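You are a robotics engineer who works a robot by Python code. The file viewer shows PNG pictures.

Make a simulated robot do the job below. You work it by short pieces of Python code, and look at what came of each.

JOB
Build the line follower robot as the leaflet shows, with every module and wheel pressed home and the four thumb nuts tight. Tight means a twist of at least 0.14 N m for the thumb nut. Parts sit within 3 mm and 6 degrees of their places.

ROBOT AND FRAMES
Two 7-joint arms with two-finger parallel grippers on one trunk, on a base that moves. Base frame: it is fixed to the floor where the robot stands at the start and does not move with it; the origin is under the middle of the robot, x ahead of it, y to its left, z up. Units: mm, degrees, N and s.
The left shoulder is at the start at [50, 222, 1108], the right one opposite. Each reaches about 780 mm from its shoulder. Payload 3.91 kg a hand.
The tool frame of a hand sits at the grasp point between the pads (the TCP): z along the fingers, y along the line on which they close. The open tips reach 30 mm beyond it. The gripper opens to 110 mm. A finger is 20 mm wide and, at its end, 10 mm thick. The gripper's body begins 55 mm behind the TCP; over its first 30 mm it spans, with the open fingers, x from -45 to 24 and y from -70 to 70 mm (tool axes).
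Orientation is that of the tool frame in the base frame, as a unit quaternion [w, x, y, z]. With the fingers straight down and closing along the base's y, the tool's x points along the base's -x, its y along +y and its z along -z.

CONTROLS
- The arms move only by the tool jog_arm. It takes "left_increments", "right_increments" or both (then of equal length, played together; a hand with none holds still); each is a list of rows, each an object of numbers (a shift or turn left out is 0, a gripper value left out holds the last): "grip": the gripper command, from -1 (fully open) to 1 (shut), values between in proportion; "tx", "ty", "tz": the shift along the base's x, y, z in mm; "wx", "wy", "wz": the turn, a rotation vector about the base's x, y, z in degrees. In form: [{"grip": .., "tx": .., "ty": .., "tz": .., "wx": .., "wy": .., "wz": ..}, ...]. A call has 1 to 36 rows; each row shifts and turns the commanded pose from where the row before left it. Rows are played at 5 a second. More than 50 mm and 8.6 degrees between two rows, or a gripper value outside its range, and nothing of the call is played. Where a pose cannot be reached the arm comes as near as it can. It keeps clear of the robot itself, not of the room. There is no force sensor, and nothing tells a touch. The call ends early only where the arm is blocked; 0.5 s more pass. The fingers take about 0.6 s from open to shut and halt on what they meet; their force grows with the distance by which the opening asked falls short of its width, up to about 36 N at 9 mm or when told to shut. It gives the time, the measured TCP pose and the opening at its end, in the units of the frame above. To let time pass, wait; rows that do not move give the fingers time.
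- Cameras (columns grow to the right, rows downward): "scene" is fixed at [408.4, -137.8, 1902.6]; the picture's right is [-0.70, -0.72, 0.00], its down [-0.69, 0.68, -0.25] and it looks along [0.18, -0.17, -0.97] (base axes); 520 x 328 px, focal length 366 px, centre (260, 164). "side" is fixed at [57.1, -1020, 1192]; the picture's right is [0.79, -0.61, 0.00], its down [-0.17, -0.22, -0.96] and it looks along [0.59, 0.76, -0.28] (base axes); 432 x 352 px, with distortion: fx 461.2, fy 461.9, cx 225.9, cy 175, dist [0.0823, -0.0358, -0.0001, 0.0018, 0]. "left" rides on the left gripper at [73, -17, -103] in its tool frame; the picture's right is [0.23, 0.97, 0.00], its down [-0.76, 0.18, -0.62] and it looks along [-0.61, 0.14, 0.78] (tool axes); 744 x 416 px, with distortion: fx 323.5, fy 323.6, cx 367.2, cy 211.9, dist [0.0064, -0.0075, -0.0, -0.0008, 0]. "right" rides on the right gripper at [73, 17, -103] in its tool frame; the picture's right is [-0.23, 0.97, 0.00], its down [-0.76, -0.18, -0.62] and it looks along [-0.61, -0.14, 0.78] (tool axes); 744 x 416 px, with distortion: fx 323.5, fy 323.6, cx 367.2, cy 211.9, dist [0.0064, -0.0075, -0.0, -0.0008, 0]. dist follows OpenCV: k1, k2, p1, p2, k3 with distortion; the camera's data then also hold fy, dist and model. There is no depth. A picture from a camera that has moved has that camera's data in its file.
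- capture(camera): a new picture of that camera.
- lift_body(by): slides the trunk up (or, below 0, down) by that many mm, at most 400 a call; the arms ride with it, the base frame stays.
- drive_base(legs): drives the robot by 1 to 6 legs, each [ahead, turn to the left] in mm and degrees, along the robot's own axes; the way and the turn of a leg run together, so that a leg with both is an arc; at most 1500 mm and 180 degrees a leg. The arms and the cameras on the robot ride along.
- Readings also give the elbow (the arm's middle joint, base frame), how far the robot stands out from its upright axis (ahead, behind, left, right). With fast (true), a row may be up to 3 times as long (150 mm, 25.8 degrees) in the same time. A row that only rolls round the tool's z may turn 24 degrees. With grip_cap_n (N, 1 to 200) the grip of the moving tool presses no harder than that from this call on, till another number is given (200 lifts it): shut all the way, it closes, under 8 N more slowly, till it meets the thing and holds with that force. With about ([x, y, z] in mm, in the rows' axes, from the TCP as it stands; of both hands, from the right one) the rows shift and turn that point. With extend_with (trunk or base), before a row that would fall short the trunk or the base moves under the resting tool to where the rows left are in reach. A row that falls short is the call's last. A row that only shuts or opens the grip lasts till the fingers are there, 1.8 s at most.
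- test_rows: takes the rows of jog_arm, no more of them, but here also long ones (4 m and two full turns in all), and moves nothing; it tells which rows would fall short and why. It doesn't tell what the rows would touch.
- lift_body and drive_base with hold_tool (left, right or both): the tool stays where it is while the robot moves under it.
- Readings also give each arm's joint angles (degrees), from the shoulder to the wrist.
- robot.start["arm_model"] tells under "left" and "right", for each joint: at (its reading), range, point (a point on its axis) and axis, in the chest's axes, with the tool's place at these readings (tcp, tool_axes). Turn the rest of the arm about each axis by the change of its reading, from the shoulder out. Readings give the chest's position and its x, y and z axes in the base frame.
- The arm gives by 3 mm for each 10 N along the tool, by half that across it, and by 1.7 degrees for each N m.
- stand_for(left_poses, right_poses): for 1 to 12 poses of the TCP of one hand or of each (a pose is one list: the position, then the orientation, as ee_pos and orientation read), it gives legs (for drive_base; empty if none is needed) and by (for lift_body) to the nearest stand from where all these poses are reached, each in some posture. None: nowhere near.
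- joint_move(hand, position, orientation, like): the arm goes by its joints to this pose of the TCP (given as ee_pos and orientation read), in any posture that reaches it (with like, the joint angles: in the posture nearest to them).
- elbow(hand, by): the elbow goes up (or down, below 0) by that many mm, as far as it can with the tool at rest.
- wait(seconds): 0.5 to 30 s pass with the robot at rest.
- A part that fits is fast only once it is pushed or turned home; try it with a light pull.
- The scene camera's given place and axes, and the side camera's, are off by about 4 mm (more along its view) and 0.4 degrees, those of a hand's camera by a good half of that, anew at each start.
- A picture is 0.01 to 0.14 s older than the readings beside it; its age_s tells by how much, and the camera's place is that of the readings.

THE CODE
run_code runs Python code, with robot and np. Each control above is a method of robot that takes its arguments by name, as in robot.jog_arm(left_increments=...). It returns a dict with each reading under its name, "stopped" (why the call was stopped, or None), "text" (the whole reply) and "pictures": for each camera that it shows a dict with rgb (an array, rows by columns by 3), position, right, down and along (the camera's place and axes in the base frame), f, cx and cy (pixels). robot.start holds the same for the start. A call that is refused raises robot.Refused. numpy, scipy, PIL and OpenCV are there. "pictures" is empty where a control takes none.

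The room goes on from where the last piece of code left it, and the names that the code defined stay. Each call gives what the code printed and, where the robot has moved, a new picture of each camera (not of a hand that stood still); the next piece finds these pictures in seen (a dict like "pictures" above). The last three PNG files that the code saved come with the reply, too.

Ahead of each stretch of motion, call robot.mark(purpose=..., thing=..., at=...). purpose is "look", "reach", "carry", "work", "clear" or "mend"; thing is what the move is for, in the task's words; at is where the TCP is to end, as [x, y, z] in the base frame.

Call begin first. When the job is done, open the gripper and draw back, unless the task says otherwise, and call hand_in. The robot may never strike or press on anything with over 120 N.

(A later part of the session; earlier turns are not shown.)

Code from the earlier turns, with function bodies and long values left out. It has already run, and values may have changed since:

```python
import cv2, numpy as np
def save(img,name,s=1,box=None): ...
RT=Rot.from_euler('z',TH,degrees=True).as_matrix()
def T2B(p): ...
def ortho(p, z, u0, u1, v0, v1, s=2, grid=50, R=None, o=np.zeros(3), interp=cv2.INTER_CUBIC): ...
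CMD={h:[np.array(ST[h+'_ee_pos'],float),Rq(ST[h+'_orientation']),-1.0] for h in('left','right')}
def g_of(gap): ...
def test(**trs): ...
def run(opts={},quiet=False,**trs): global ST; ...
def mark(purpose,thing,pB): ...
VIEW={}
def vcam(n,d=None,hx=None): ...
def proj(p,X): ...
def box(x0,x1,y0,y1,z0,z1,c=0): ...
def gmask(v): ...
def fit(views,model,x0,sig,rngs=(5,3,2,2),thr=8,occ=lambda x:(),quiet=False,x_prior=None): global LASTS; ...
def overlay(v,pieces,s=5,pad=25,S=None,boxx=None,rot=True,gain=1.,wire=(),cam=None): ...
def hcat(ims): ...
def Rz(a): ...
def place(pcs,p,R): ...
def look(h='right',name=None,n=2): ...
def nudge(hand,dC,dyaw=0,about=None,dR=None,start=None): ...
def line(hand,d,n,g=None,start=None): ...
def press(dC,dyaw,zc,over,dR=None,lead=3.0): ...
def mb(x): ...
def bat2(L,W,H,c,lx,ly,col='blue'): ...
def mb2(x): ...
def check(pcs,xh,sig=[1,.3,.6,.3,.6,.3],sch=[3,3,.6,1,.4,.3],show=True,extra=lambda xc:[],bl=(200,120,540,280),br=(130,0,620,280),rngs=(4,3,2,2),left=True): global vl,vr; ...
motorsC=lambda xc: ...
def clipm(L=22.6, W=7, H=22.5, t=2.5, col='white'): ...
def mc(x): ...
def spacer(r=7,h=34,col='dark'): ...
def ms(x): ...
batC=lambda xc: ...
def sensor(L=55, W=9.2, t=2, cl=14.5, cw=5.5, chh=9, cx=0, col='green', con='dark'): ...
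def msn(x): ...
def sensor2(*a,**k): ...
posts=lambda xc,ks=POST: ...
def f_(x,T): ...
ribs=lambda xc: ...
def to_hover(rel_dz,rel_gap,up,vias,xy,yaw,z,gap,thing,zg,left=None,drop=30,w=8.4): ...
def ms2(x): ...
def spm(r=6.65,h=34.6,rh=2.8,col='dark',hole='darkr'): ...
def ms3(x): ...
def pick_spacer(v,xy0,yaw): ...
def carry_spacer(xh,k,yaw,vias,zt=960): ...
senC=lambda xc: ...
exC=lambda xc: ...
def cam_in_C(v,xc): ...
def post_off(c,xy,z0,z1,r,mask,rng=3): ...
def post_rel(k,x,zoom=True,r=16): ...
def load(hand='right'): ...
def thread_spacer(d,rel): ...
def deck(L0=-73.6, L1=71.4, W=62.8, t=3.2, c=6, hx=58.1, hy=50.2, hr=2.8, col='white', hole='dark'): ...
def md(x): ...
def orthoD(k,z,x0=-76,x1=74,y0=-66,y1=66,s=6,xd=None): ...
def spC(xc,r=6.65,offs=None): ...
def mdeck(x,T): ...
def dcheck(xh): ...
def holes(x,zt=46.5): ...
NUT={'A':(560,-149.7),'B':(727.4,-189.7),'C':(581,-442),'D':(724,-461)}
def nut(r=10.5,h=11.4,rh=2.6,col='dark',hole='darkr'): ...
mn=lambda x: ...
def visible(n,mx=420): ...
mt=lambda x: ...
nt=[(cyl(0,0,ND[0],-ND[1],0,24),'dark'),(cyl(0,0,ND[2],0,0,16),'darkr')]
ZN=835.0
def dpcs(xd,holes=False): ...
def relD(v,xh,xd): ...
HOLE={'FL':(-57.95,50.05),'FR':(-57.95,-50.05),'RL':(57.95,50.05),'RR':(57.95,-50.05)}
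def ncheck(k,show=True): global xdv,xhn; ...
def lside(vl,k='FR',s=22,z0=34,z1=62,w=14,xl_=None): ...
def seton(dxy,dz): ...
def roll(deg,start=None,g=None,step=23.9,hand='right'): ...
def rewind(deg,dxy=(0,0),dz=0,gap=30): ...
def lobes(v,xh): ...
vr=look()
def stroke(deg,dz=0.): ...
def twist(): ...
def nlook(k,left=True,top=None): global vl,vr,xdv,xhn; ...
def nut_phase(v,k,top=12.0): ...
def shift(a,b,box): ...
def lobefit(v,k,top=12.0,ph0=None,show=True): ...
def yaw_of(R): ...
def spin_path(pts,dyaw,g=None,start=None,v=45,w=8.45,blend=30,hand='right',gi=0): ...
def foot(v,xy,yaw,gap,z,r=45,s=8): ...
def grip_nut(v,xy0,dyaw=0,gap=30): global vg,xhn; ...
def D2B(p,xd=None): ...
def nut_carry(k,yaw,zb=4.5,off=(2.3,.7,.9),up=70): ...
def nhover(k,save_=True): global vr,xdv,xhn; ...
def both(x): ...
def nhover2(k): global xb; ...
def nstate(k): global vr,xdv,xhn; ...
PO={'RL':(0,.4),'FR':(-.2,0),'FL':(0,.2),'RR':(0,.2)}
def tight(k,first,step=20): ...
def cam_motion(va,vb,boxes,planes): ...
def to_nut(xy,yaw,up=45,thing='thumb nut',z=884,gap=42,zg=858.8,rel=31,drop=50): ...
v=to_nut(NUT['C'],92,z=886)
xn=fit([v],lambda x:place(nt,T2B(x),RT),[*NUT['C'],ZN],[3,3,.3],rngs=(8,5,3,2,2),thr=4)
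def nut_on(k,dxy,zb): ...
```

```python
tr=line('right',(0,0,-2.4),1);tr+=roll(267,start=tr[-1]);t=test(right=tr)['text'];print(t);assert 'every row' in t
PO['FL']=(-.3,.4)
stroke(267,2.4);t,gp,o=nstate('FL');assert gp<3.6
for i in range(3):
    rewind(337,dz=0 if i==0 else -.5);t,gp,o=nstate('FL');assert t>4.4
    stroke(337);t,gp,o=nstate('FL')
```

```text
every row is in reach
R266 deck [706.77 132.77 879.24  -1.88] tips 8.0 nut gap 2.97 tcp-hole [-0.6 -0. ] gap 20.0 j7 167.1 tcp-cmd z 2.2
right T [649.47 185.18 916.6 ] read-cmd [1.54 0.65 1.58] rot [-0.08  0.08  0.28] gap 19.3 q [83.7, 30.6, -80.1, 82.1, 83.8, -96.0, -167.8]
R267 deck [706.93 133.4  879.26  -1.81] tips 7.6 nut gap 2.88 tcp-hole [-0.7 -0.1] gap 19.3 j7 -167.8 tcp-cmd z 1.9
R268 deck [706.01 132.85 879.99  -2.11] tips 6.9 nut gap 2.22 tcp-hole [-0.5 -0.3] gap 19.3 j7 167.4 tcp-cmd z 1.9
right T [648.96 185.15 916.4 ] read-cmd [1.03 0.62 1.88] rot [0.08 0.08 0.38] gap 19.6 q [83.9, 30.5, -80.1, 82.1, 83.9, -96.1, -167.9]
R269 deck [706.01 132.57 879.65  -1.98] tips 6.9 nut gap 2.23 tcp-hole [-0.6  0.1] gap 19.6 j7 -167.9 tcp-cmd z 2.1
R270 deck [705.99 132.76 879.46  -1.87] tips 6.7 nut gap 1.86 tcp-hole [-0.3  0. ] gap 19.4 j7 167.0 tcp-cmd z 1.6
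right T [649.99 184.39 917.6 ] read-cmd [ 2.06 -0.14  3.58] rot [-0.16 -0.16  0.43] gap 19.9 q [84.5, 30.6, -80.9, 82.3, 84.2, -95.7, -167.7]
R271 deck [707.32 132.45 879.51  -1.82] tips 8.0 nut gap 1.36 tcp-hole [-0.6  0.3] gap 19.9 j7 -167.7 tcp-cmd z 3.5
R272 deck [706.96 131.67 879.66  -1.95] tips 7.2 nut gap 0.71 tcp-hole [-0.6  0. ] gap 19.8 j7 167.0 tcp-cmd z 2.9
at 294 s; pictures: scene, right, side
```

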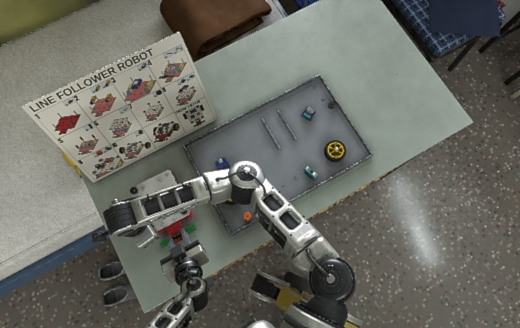

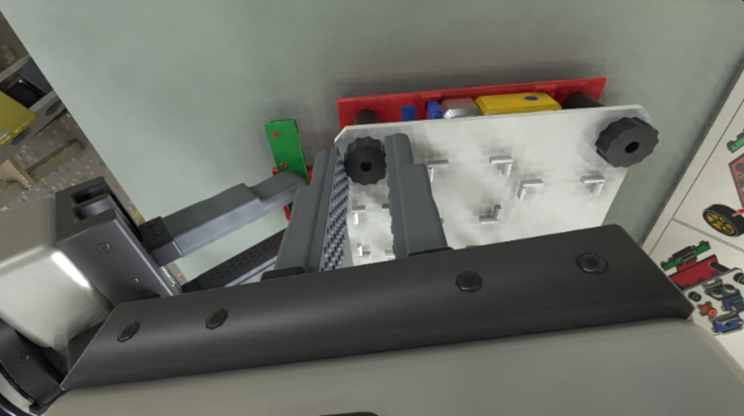

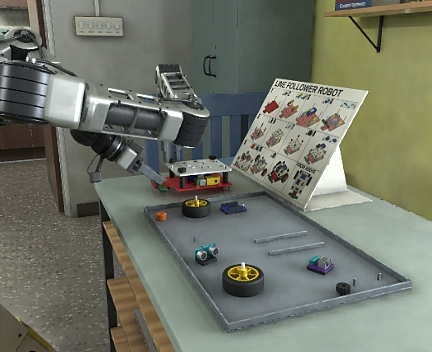

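```python
def tighten(k,first,room):
    stroke(first);nstate(k);a=lobefit(vr,k);used=first
    step=20
    while used+step<=room:
        stroke(step);used+=step;nstate(k);b=lobefit(vr,k);d=(a-b+5)%30-5;a=b;print('nut turned (mod 30)',round(d,1),'of',step)
        if abs(d)<4: return True
        step=46 if used+66<=room else 20
    return False
rewind(337,dz=-1.2);nstate('FL');lobefit(vr,'FL')
ok=tighten('FL',228,337);print(ok)
vl=look('left');save(overlay(vl,[],s=5,boxx=(230,85,510,240),gain=1.3),'b.png')
```

```text
right T [648.97 184.33 914.4 ] read-cmd [ 1.04 -0.2   1.58] rot [-0.08  0.08  0.53] gap 19.8 q [83.1, 30.5, -79.5, 82.2, 83.3, -96.1, -168.0]
R273 deck [706.09 132.25 879.72  -1.94] tips 5.2 nut gap 0.71 tcp-hole [-0.7 -0.1] gap 19.8 j7 -168.0 tcp-cmd z 2.1
R273 deck yaw -1.94 hand yaw 75.9 nut phase 19.4 [[16.52, 0.36], [22.34, 0.37]]
R274 deck [705.25 130.51 879.48  -2.8 ] tips 5.5 nut gap -0.24 tcp-hole [0.5 0.8] gap 20.2 j7 59.2 tcp-cmd z 2.1
R274 deck yaw -2.8 hand yaw -151.3 nut phase 1.6 [[3.89, 0.36], [29.23, 0.37]]
R275 deck [704.74 132.33 879.31  -2.38] tips 5.0 nut gap -0.26 tcp-hole [1.1 0.2] gap 19.5 j7 79.4 tcp-cmd z 1.5
R275 deck yaw -2.38 hand yaw -171.8 nut phase 1.3 [[2.71, 0.38], [29.98, 0.34]]
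nut turned (mod 30) 0.2 of 20
True
at 302 s; pictures: scene, right, side, b.png
```

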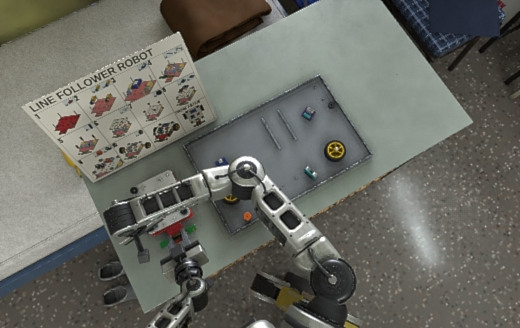

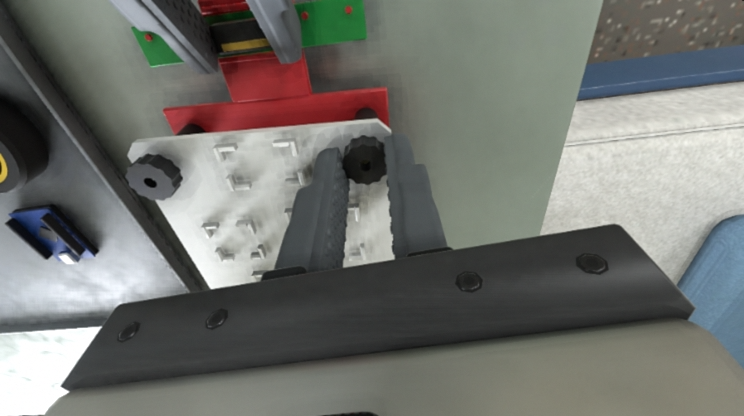

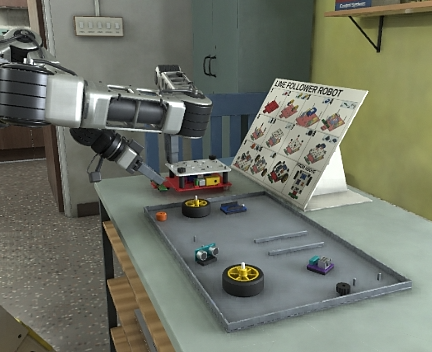

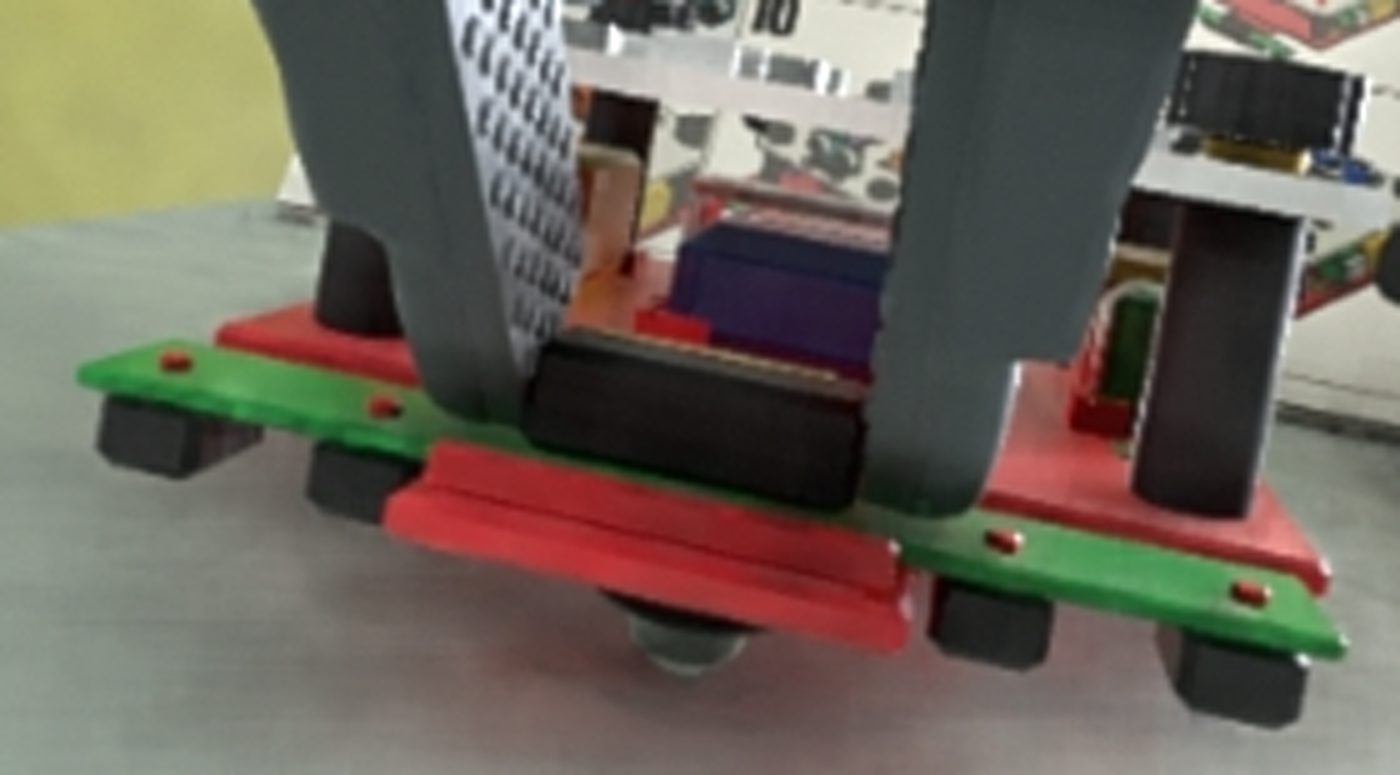

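```python
v=to_nut(NUT['D'],80,z=886)
xn=fit([v],lambda x:place(nt,T2B(x),RT),[*NUT['D'],ZN],[3,3,.3],rngs=(8,5,3,2,2),thr=4)
save(foot(v,xn[:2],80,28,833,r=45,s=8),'a.png')
```

```text
every row is in reach 20
right T [ 724.59 -462.87  889.8 ] read-cmd [ 1.01 -0.56  3.8 ] rot [ 0.01 -0.16  0.21] gap 42.5 q [69.0, 104.4, -83.6, 63.4, 100.9, -79.7, -86.7]
fit [ 725.03 -461.49  834.97] {'R277': (48, 0.23)}
at 307 s; pictures: scene, right, side, a.png
```

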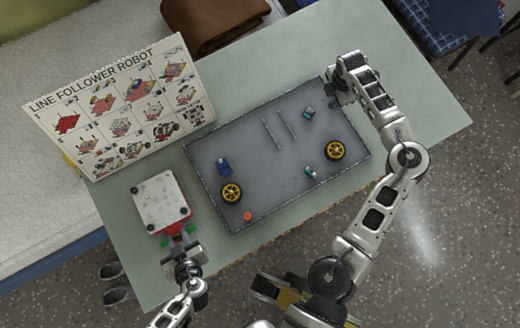

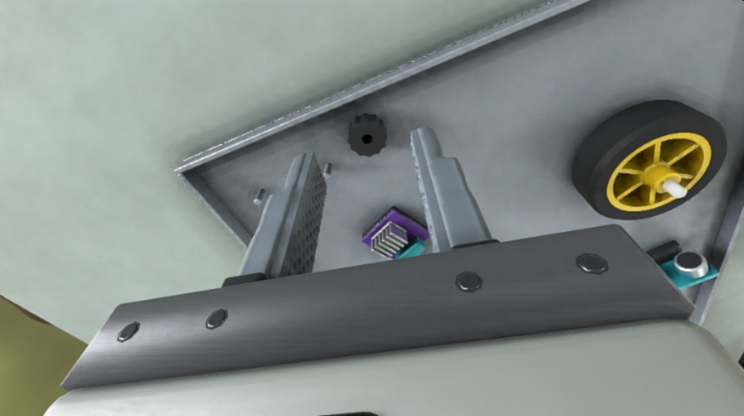

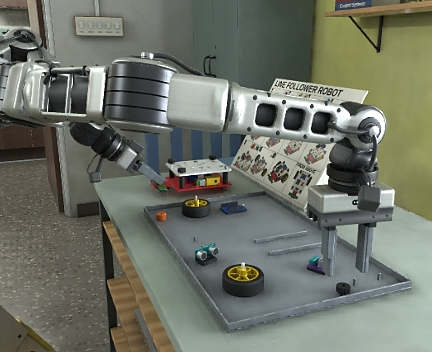

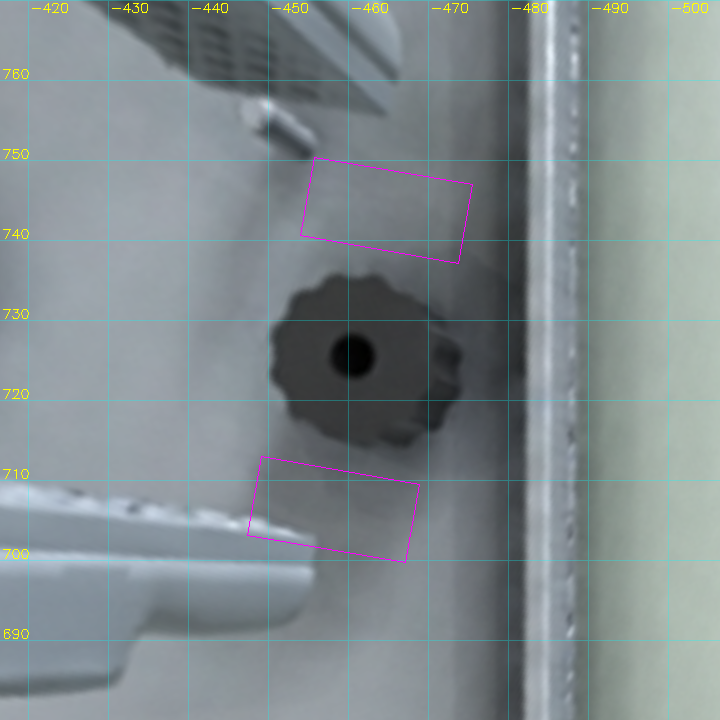

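```python
DK=np.array([706.3,132.2,879.6,-2.0])
grip_nut(v,xn[:2],dyaw=0,gap=28)
nut_carry('RR',229.5,up=75)
o,zb=nhover('RR');nhover2('RR')
```

```text
fit [ 725.03 -461.49  834.96] {'R277': (48, 0.23)}
right T [ 724.93 -461.43  860.2 ] read-cmd [ 1.72 -0.25  3.68] rot [0.   0.   0.21] gap 19.6 q [68.0, 103.0, -88.9, 62.7, 104.0, -74.3, -87.1]
fit [-0.18 -0.14 25.27  0.02 -0.   -0.  ] {'R278': (40, 0.31)}
tcp [ 724.72 -461.74  860.19] nut [ 724.92 -461.62  834.92]
every row is in reach 19
right T [764.05  80.23 931.3 ] read-cmd [3.67 0.72 3.43] rot [0.26 0.02 0.37] gap 19.8 q [81.4, 42.7, -72.1, 71.5, 80.1, -99.1, -167.6]
fit [706.42 131.84 879.65  -2.2   -0.08   0.05] {'R279': (213, 0.06)}
in hand [-0.27 -0.19 25.27] nut-hole [0.86 0.46] bottom above deck 13.95 tilt [ 0.14 -0.31] tcp-cmd [3.22 0.56 2.91]
fit [705.58 132.24 840.7   -2.02  -0.1    0.08  -0.27  -0.41  -0.17] {'R279': (290, 0.06)}
nut-post [ 0.34 -0.02] bottom above deck 14.005203514275749 [ 0.13 -0.34]
at 313 s; pictures: scene, right, side, a.png, b.png
```

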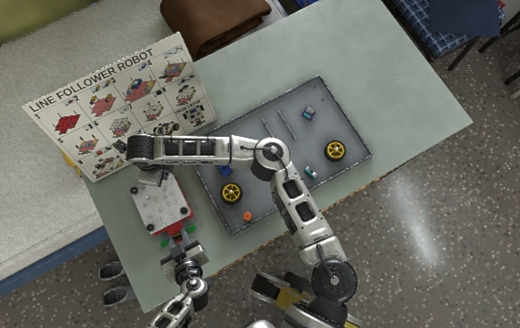

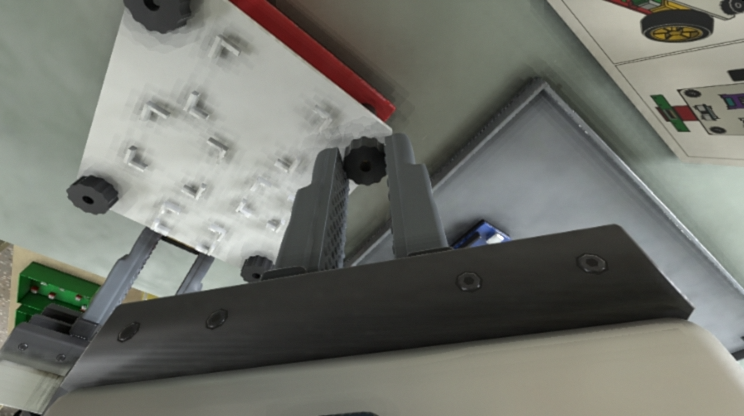

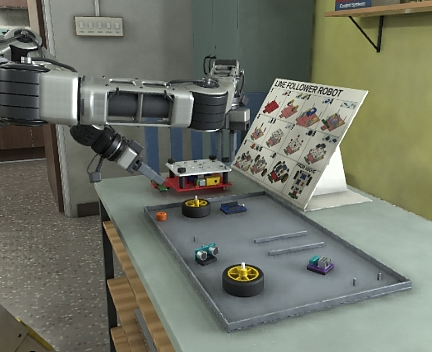

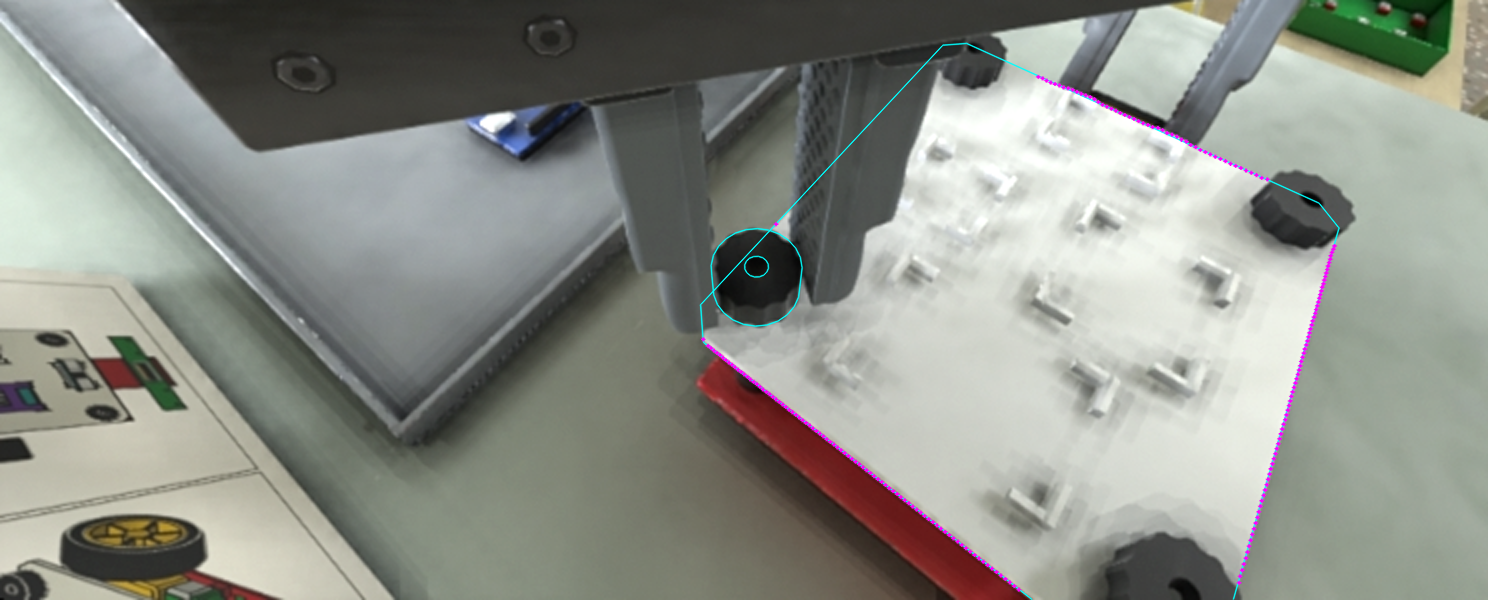

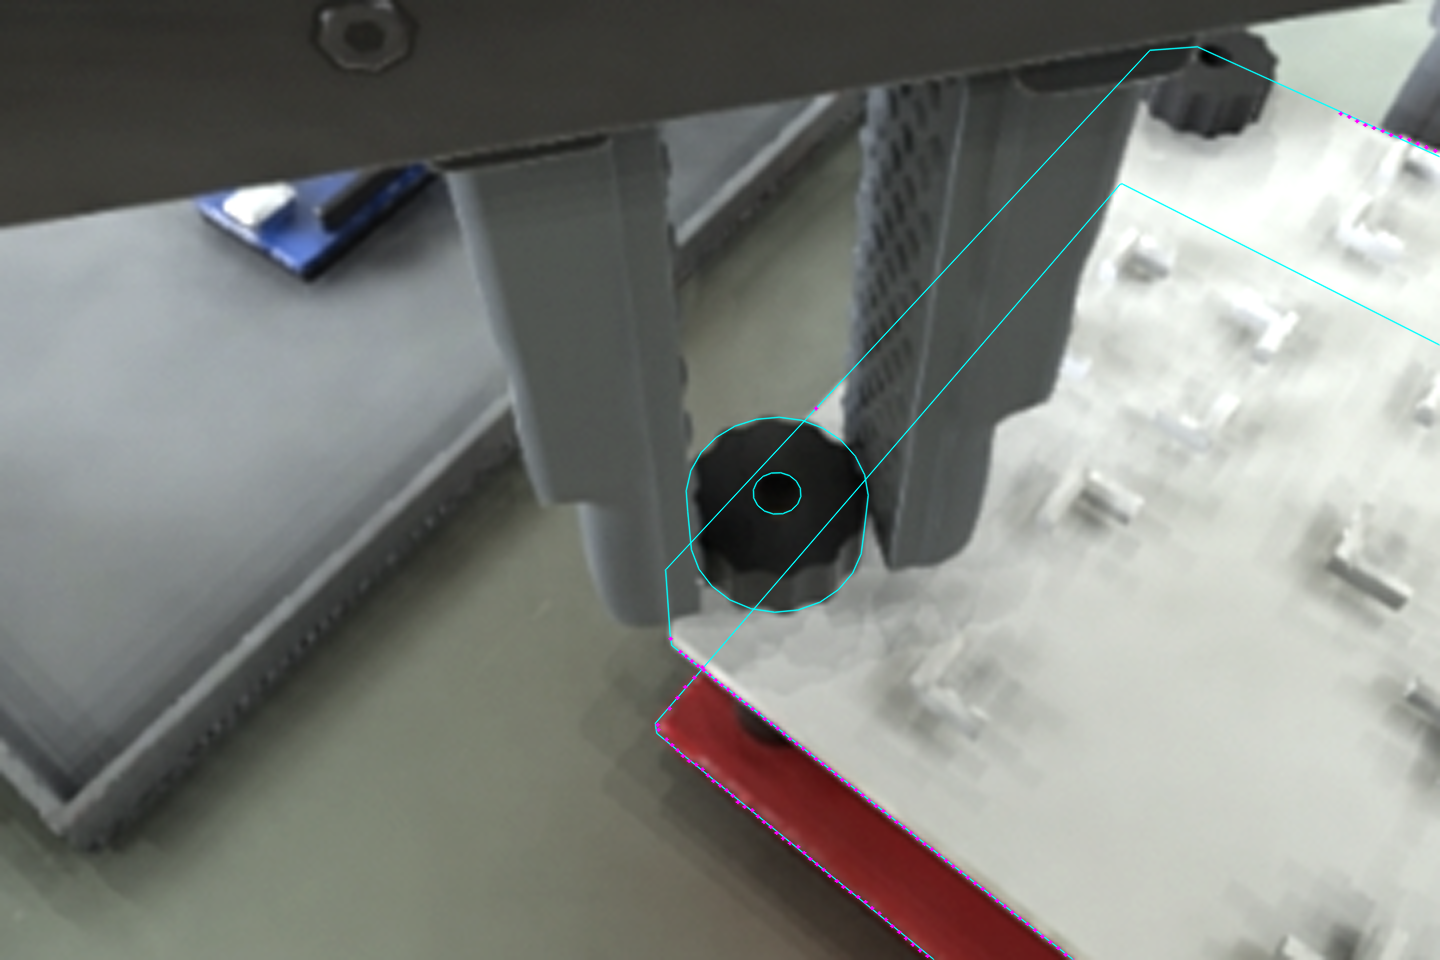

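```python
o,zb=nut_on('RR',(-.6,-.1),14.0)
```

```text
right T [763.15  80.92 919.7 ] read-cmd [3.36 1.5  2.03] rot [-0.   -0.11  0.48] gap 19.8 q [79.8, 42.4, -70.7, 71.6, 78.7, -99.2, -98.8]
fit [706.69 131.51 879.81  -1.8    0.01  -0.  ] {'R280': (96, 0.04)}
in hand [-0.17 -0.14 25.27] nut-hole [-0.8   1.08] bottom above deck 2.97 tilt [ 0.01 -0.09] tcp-cmd [2.56 1.18 2.28]
at 315 s; pictures: scene, right, side
```

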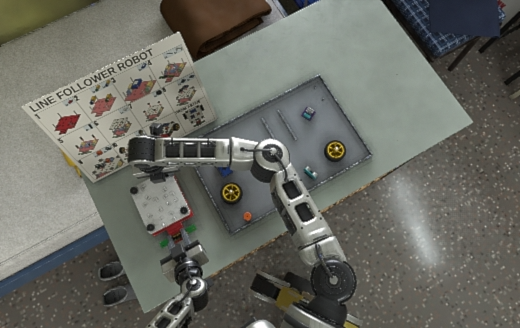

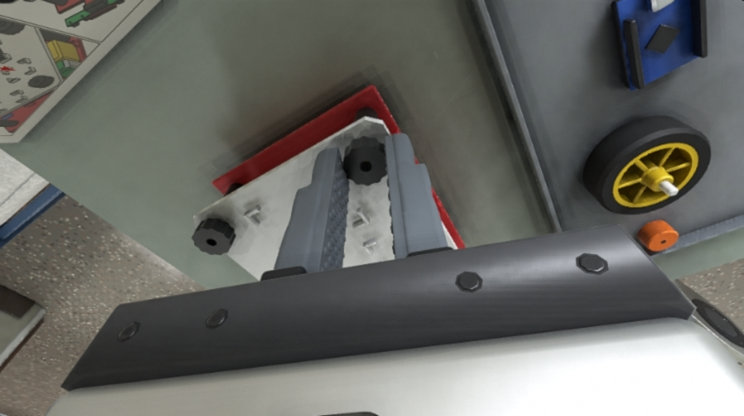

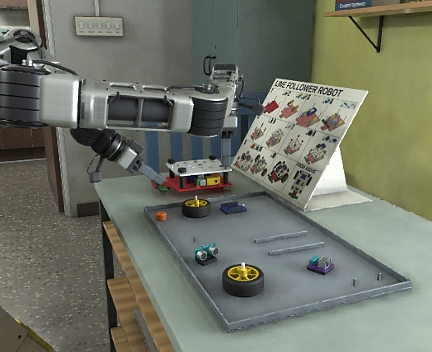

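```python
PO['RR']=(0,.4)
stroke(267,2.1);t,gp,o=nstate('RR');assert gp<3.6
for i in range(3):
    rewind(337,dz=0 if (i==0 or t<6.8) else -.6);t,gp,o=nstate('RR');assert t>4.8
    stroke(337);t,gp,o=nstate('RR')
```

```text
R281 deck [706.02 131.92 879.59  -1.87] tips 8.3 nut gap 2.78 tcp-hole [-0.4 -0.4] gap 19.8 j7 165.8 tcp-cmd z 2.3
right T [761.34  79.93 918.1 ] read-cmd [1.56 0.51 2.53] rot [0.1  0.06 0.56] gap 19.8 q [80.5, 42.8, -73.5, 71.6, 80.3, -97.3, -168.7]
R282 deck [706.07 131.7  879.41  -1.89] tips 8.9 nut gap 2.78 tcp-hole [-0.6 -0.1] gap 19.8 j7 -168.7 tcp-cmd z 2.7
R283 deck [706.66 132.49 877.98  -1.75] tips 8.3 nut gap 2.11 tcp-hole [-0.4 -0.3] gap 19.8 j7 166.1 tcp-cmd z 0.7
right T [761.71  79.71 916.3 ] read-cmd [1.92 0.3  1.33] rot [-0.03  0.25  0.45] gap 19.8 q [80.3, 42.8, -72.7, 71.5, 80.0, -97.7, -168.7]
R284 deck [705.71 131.32 878.86  -1.68] tips 8.2 nut gap 1.88 tcp-hole [-0.8 -0.3] gap 19.8 j7 -168.7 tcp-cmd z 2.1
R285 deck [705.44 132.   878.42  -1.63] tips 7.7 nut gap 1.47 tcp-hole [-0.5 -0.7] gap 19.8 j7 166.3 tcp-cmd z 1.2
right T [762.24  79.65 916.8 ] read-cmd [2.46 0.23 2.43] rot [0.   0.   0.56] gap 20.2 q [81.2, 42.9, -74.6, 71.6, 80.8, -96.9, -168.6]
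R286 deck [706.33 131.51 879.56  -1.65] tips 7.3 nut gap 1.14 tcp-hole [-1.  -0.4] gap 20.2 j7 -168.6 tcp-cmd z 2.5
R287 deck [706.35 131.8  879.65  -1.67] tips 6.7 nut gap 0.44 tcp-hole [-0.5 -0.8] gap 20.2 j7 166.0 tcp-cmd z 1.9
at 343 s; pictures: scene, right, side
```

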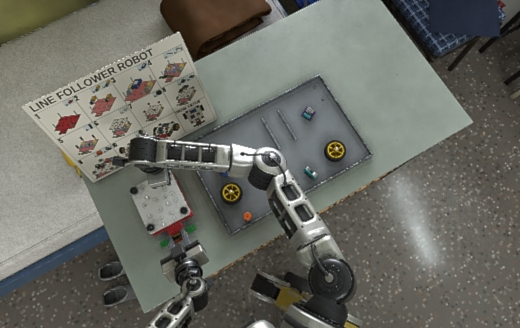

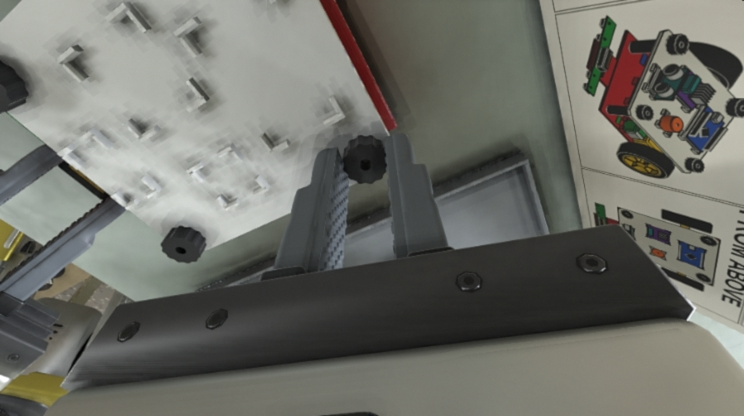

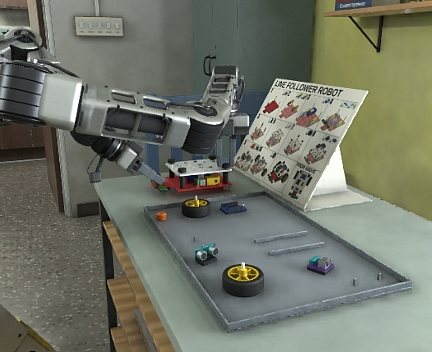

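```python
rewind(315,dz=-.6);nstate('RR');lobefit(vr,'RR')
ok=tighten('RR',222,317);print(ok,yaw_of(CMD['right'][1]))
vl=look('left');save(overlay(vl,[],s=5,boxx=(230,85,510,240),gain=1.3),'b.png')
```

```text
right T [762.11  80.13 917.1 ] read-cmd [2.33 0.72 3.33] rot [-0.15  0.06  0.68] gap 19.6 q [80.9, 42.7, -73.9, 71.5, 80.3, -97.4, -146.7]
R288 deck [706.68 131.37 880.04  -1.67] tips 6.9 nut gap 0.49 tcp-hole [-0.9  0.3] gap 19.6 j7 -146.7 tcp-cmd z 3.1
R288 deck yaw -1.67 hand yaw 30.9 nut phase 16.6 [[14.03, 0.41], [19.11, 0.42]]
R289 deck [705.75 132.05 880.44  -2.3 ] tips 6.1 nut gap -0.11 tcp-hole [0.9 0.3] gap 20.1 j7 73.9 tcp-cmd z 2.8
R289 deck yaw -2.3 hand yaw 169.5 nut phase 27.0 [[29.85, 0.38], [24.23, 0.35]]
R290 deck [705.74 131.74 879.59  -2.36] tips 7.1 nut gap -0.2 tcp-hole [0.2 0.4] gap 19.5 j7 94.1 tcp-cmd z 2.9
R290 deck yaw -2.36 hand yaw 149.4 nut phase 27.1 [[29.52, 0.4], [24.59, 0.35]]
nut turned (mod 30) -0.0 of 20
True -33.49999999999996
at 350 s; pictures: scene, right, side, b.png
```

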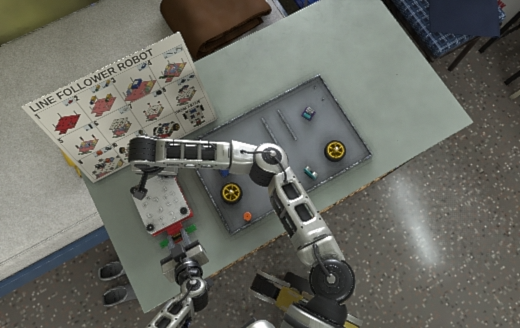

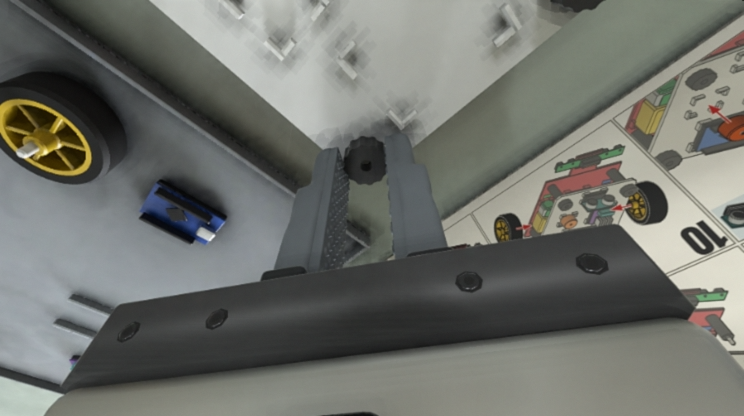

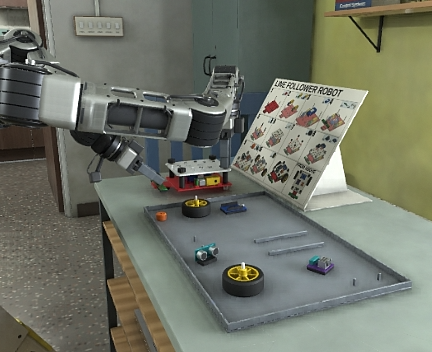

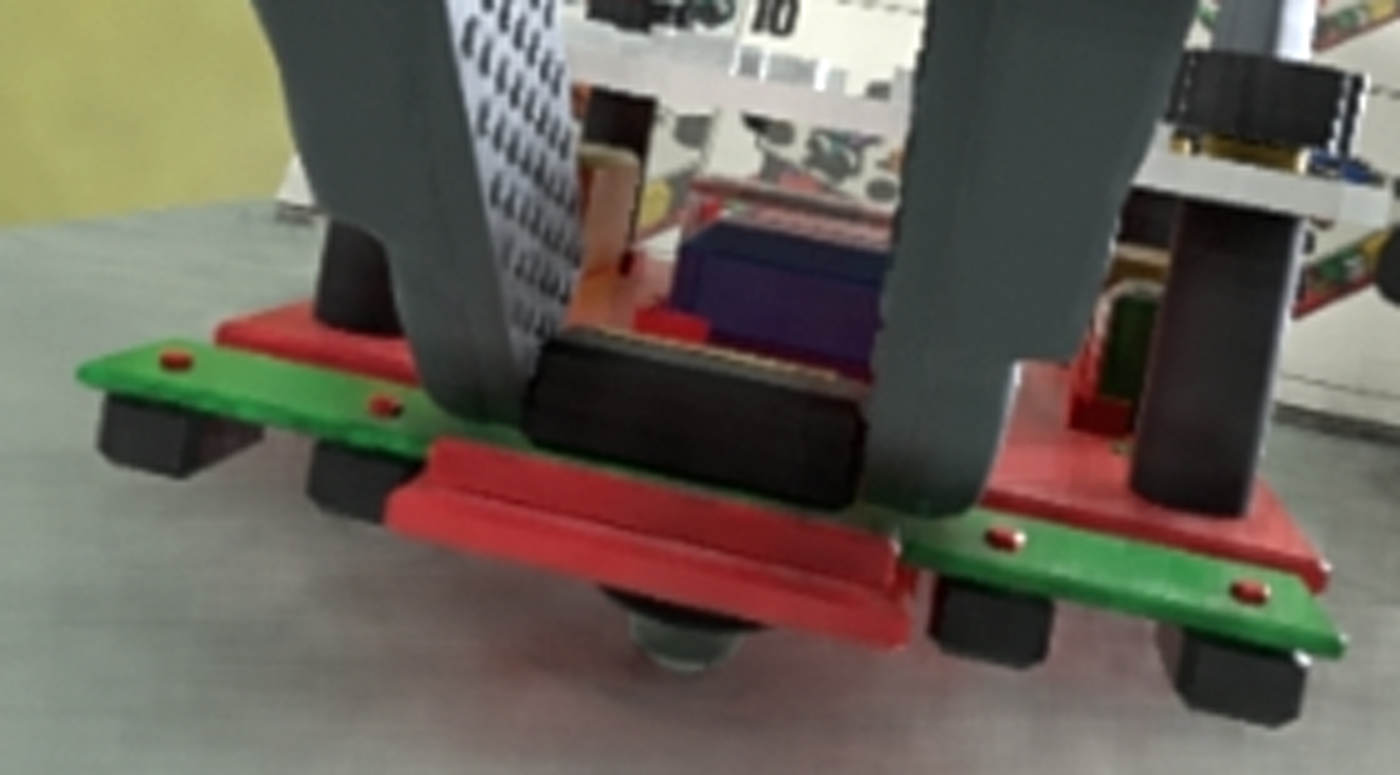

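```python
def seen_at(xyz,mx=330,mrg=30):
    out=[]
    for k in VIEW:
        if VIEW[k]['h'] not in('right','left'): continue
        c=vcam(k);X=T2B(xyz);d=(X-c['position'])
        if d@c['along']<=0 or np.linalg.norm(d)>mx or d@c['along']/np.linalg.norm(d)<.62: continue
        u,w=proj(c,X).round().astype(int)
        if mrg<u<744-mrg and mrg<w<416-mrg and not gmask(k)[w-10:w+11,u-10:u+11].any(): out.append((k,int(np.linalg.norm(d)),int(u),int(w)))
    return out
PARTS={'driver':(735,-383,832),'ctrl':(714,-72,830),'buzz':(551,-62,832),'ultra':(572,-288,835)}
for n,p in PARTS.items(): print(n,seen_at(p))
def gallery(n,ks,r=55,s=4):
    ims=[]
    for k in ks:
        u,w=proj(vcam(k),T2B(PARTS[n])).round().astype(int);u=int(np.clip(u,r,744-r));w=int(np.clip(w,r,416-r))
        ims.append(overlay(k,[],s=s,boxx=(u-r,w-r,u+r,w+r),gain=1.4))
    return hcat(ims)
save(np.vstack([gallery('driver',['R194','R196','R262'],s=4),gallery('driver',['R277','R278','R180'],s=4)]),'a.png')
save(hcat([overlay('R287',[],s=5,boxx=(570,0,744,310),gain=1.1),overlay('L206',[],s=8,boxx=(120,135,215,225),gain=1.1)]),'b.png')
```

```text
driver [('R121', 191, 253, 246), ('R186', 222, 508, 176), ('R187', 203, 522, 201), ('R194', 198, 575, 105), ('R196', 180, 600, 121), ('R262', 268, 166, 252), ('R263', 243, 106, 261), ('R277', 221, 399, 240)]
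ctrl [('L111', 308, 42, 119), ('L113', 308, 43, 119), ('L115', 308, 43, 118), ('L117', 308, 43, 119), ('R122', 221, 699, 77), ('L123', 307, 42, 119), ('R124', 215, 711, 89), ('L125', 307, 43, 122), ('R126', 218, 706, 85), ('L127', 308, 45, 118), ('R130', 204, 498, 148), ('R131', 174, 520, 183), ('L133', 307, 41, 119), ('L135', 307, 43, 120), ('L137', 307, 43, 119), ('L139', 307, 43, 120), ('L141', 308, 42, 120), ('L143', 307, 43, 119), ('R146', 294, 68, 203), ('L147', 308, 43, 120), ('R148', 294, 68, 203), ('L149', 308, 42, 120), ('R150', 282, 45, 226), ('L151', 308, 41, 121), ('R152', 282, 45, 227), ('L153', 308, 43, 121), ('R154', 217, 252, 179), ('R156', 189, 236, 216), ('R176', 285, 602, 115), ('R178', 249, 650, 146), ('R194', 294, 82, 239), ('R196', 283, 60, 265), ('R205', 223, 171, 186), ('L206', 326, 66, 100), ('R207', 203, 147, 213), ('L209', 326, 66, 100), ('L211', 326, 66, 100), ('L213', 326, 67, 100), ('L215', 326, 66, 100), ('L217', 325, 66, 100), ('L219', 326, 66, 100), ('L221', 326, 67, 100), ('L223', 326, 66, 100), ('L225', 326, 66, 100), ('L227', 326, 66, 100), ('L229', 326, 66, 100), ('R230', 267, 93, 135), ('L231', 326, 66, 100), ('R232', 267, 93, 135), ('L233', 326, 66, 100), ('R234', 298, 242, 266), ('L235', 326, 66, 100), ('L237', 325, 66, 100), ('L239', 325, 68, 100), ('L241', 325, 69, 100), ('L245', 325, 69, 101), ('L248', 325, 68, 100), ('L259', 325, 67, 100), ('L276', 326, 68, 101), ('R280', 248, 656, 37), ('R289', 265, 122, 148), ('R290', 280, 181, 213), ('L291', 326, 68, 101)]
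buzz [('R100', 254, 617, 179), ('R234', 260, 56, 88), ('R236', 296, 207, 253)]
ultra [('R174', 171, 361, 33), ('R175', 148, 358, 51)]
at 350 s; pictures: a.png, b.png
```

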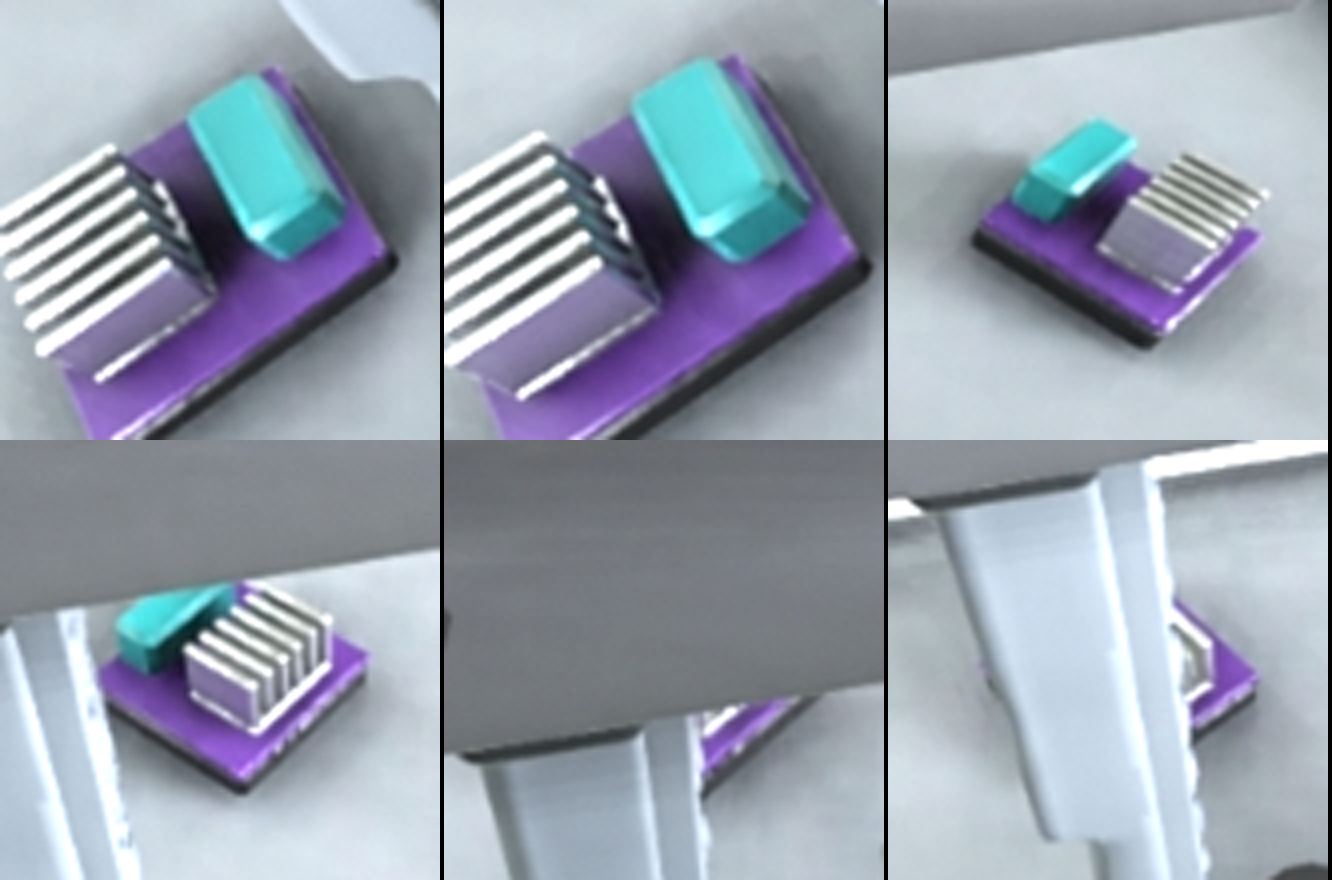

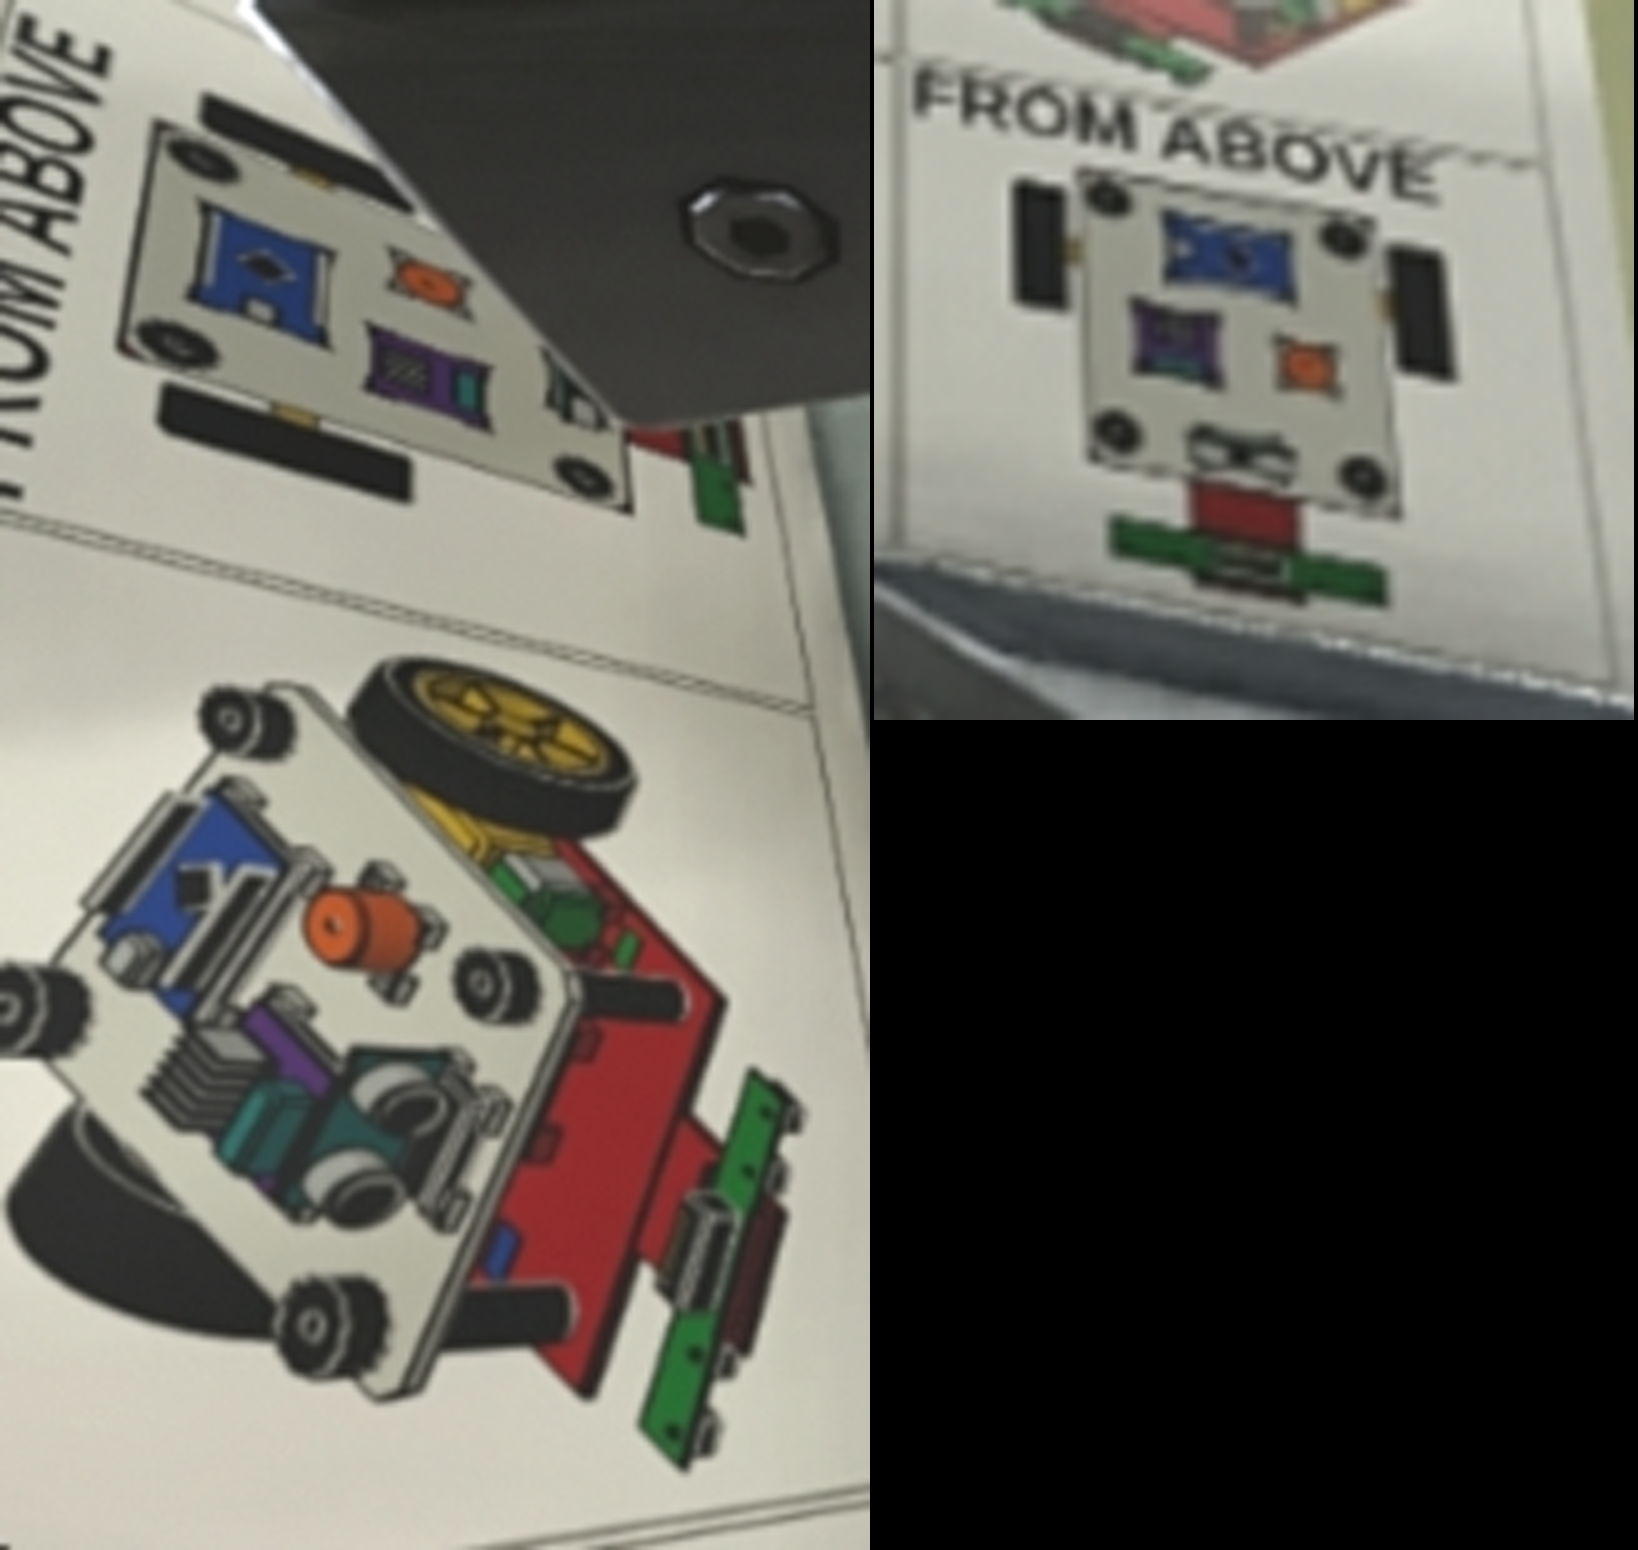

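```python
def driver(a=17.3,b=17.3,h0=5,h1=6.6,tx=-11.5,tw=4.2,tl=9.5,th=15,hx=5.5,hw=8,hl=9,hh=19):
    return [(box(-a,a,-b,b,0,h1,.3),'dark',lambda X:True),(box(-a,a,-b,b,h0,h1,.1),'purple'),(box(tx-tw,tx+tw,-tl,tl,h1,th,1.2),'teal'),(box(hx-hw,hx+hw,-hl,hl,h1,hh),None)]
def mdr(x):
    pc=driver(*x[4:]);P=place([p[:2] for p in pc],T2B(x[:3]),RT@Rz(x[3]))
    z=x[2]+1.5;P[0]=(P[0][0],'dark',lambda X:X[2]<z);return P
vsD=['R194','R196','R262','R277','R121','R186','R187']
x0=[735,-383,823.3,-62,17.3,17.3,5,6.6,-11.5,4.2,9.5,15,5.5,8,9,19]
save(hcat([ortho(vcam(k),830,705,765,-413,-353,s=7,grid=10) for k in('R194','R262','R277')]),'b.png')
save(hcat([overlay(k,mdr(np.array(x0)),s=5,pad=10,gain=1.3) for k in('R194','R262','R277')]),'a.png')
```

```text
at 350 s; pictures: b.png, a.png
```

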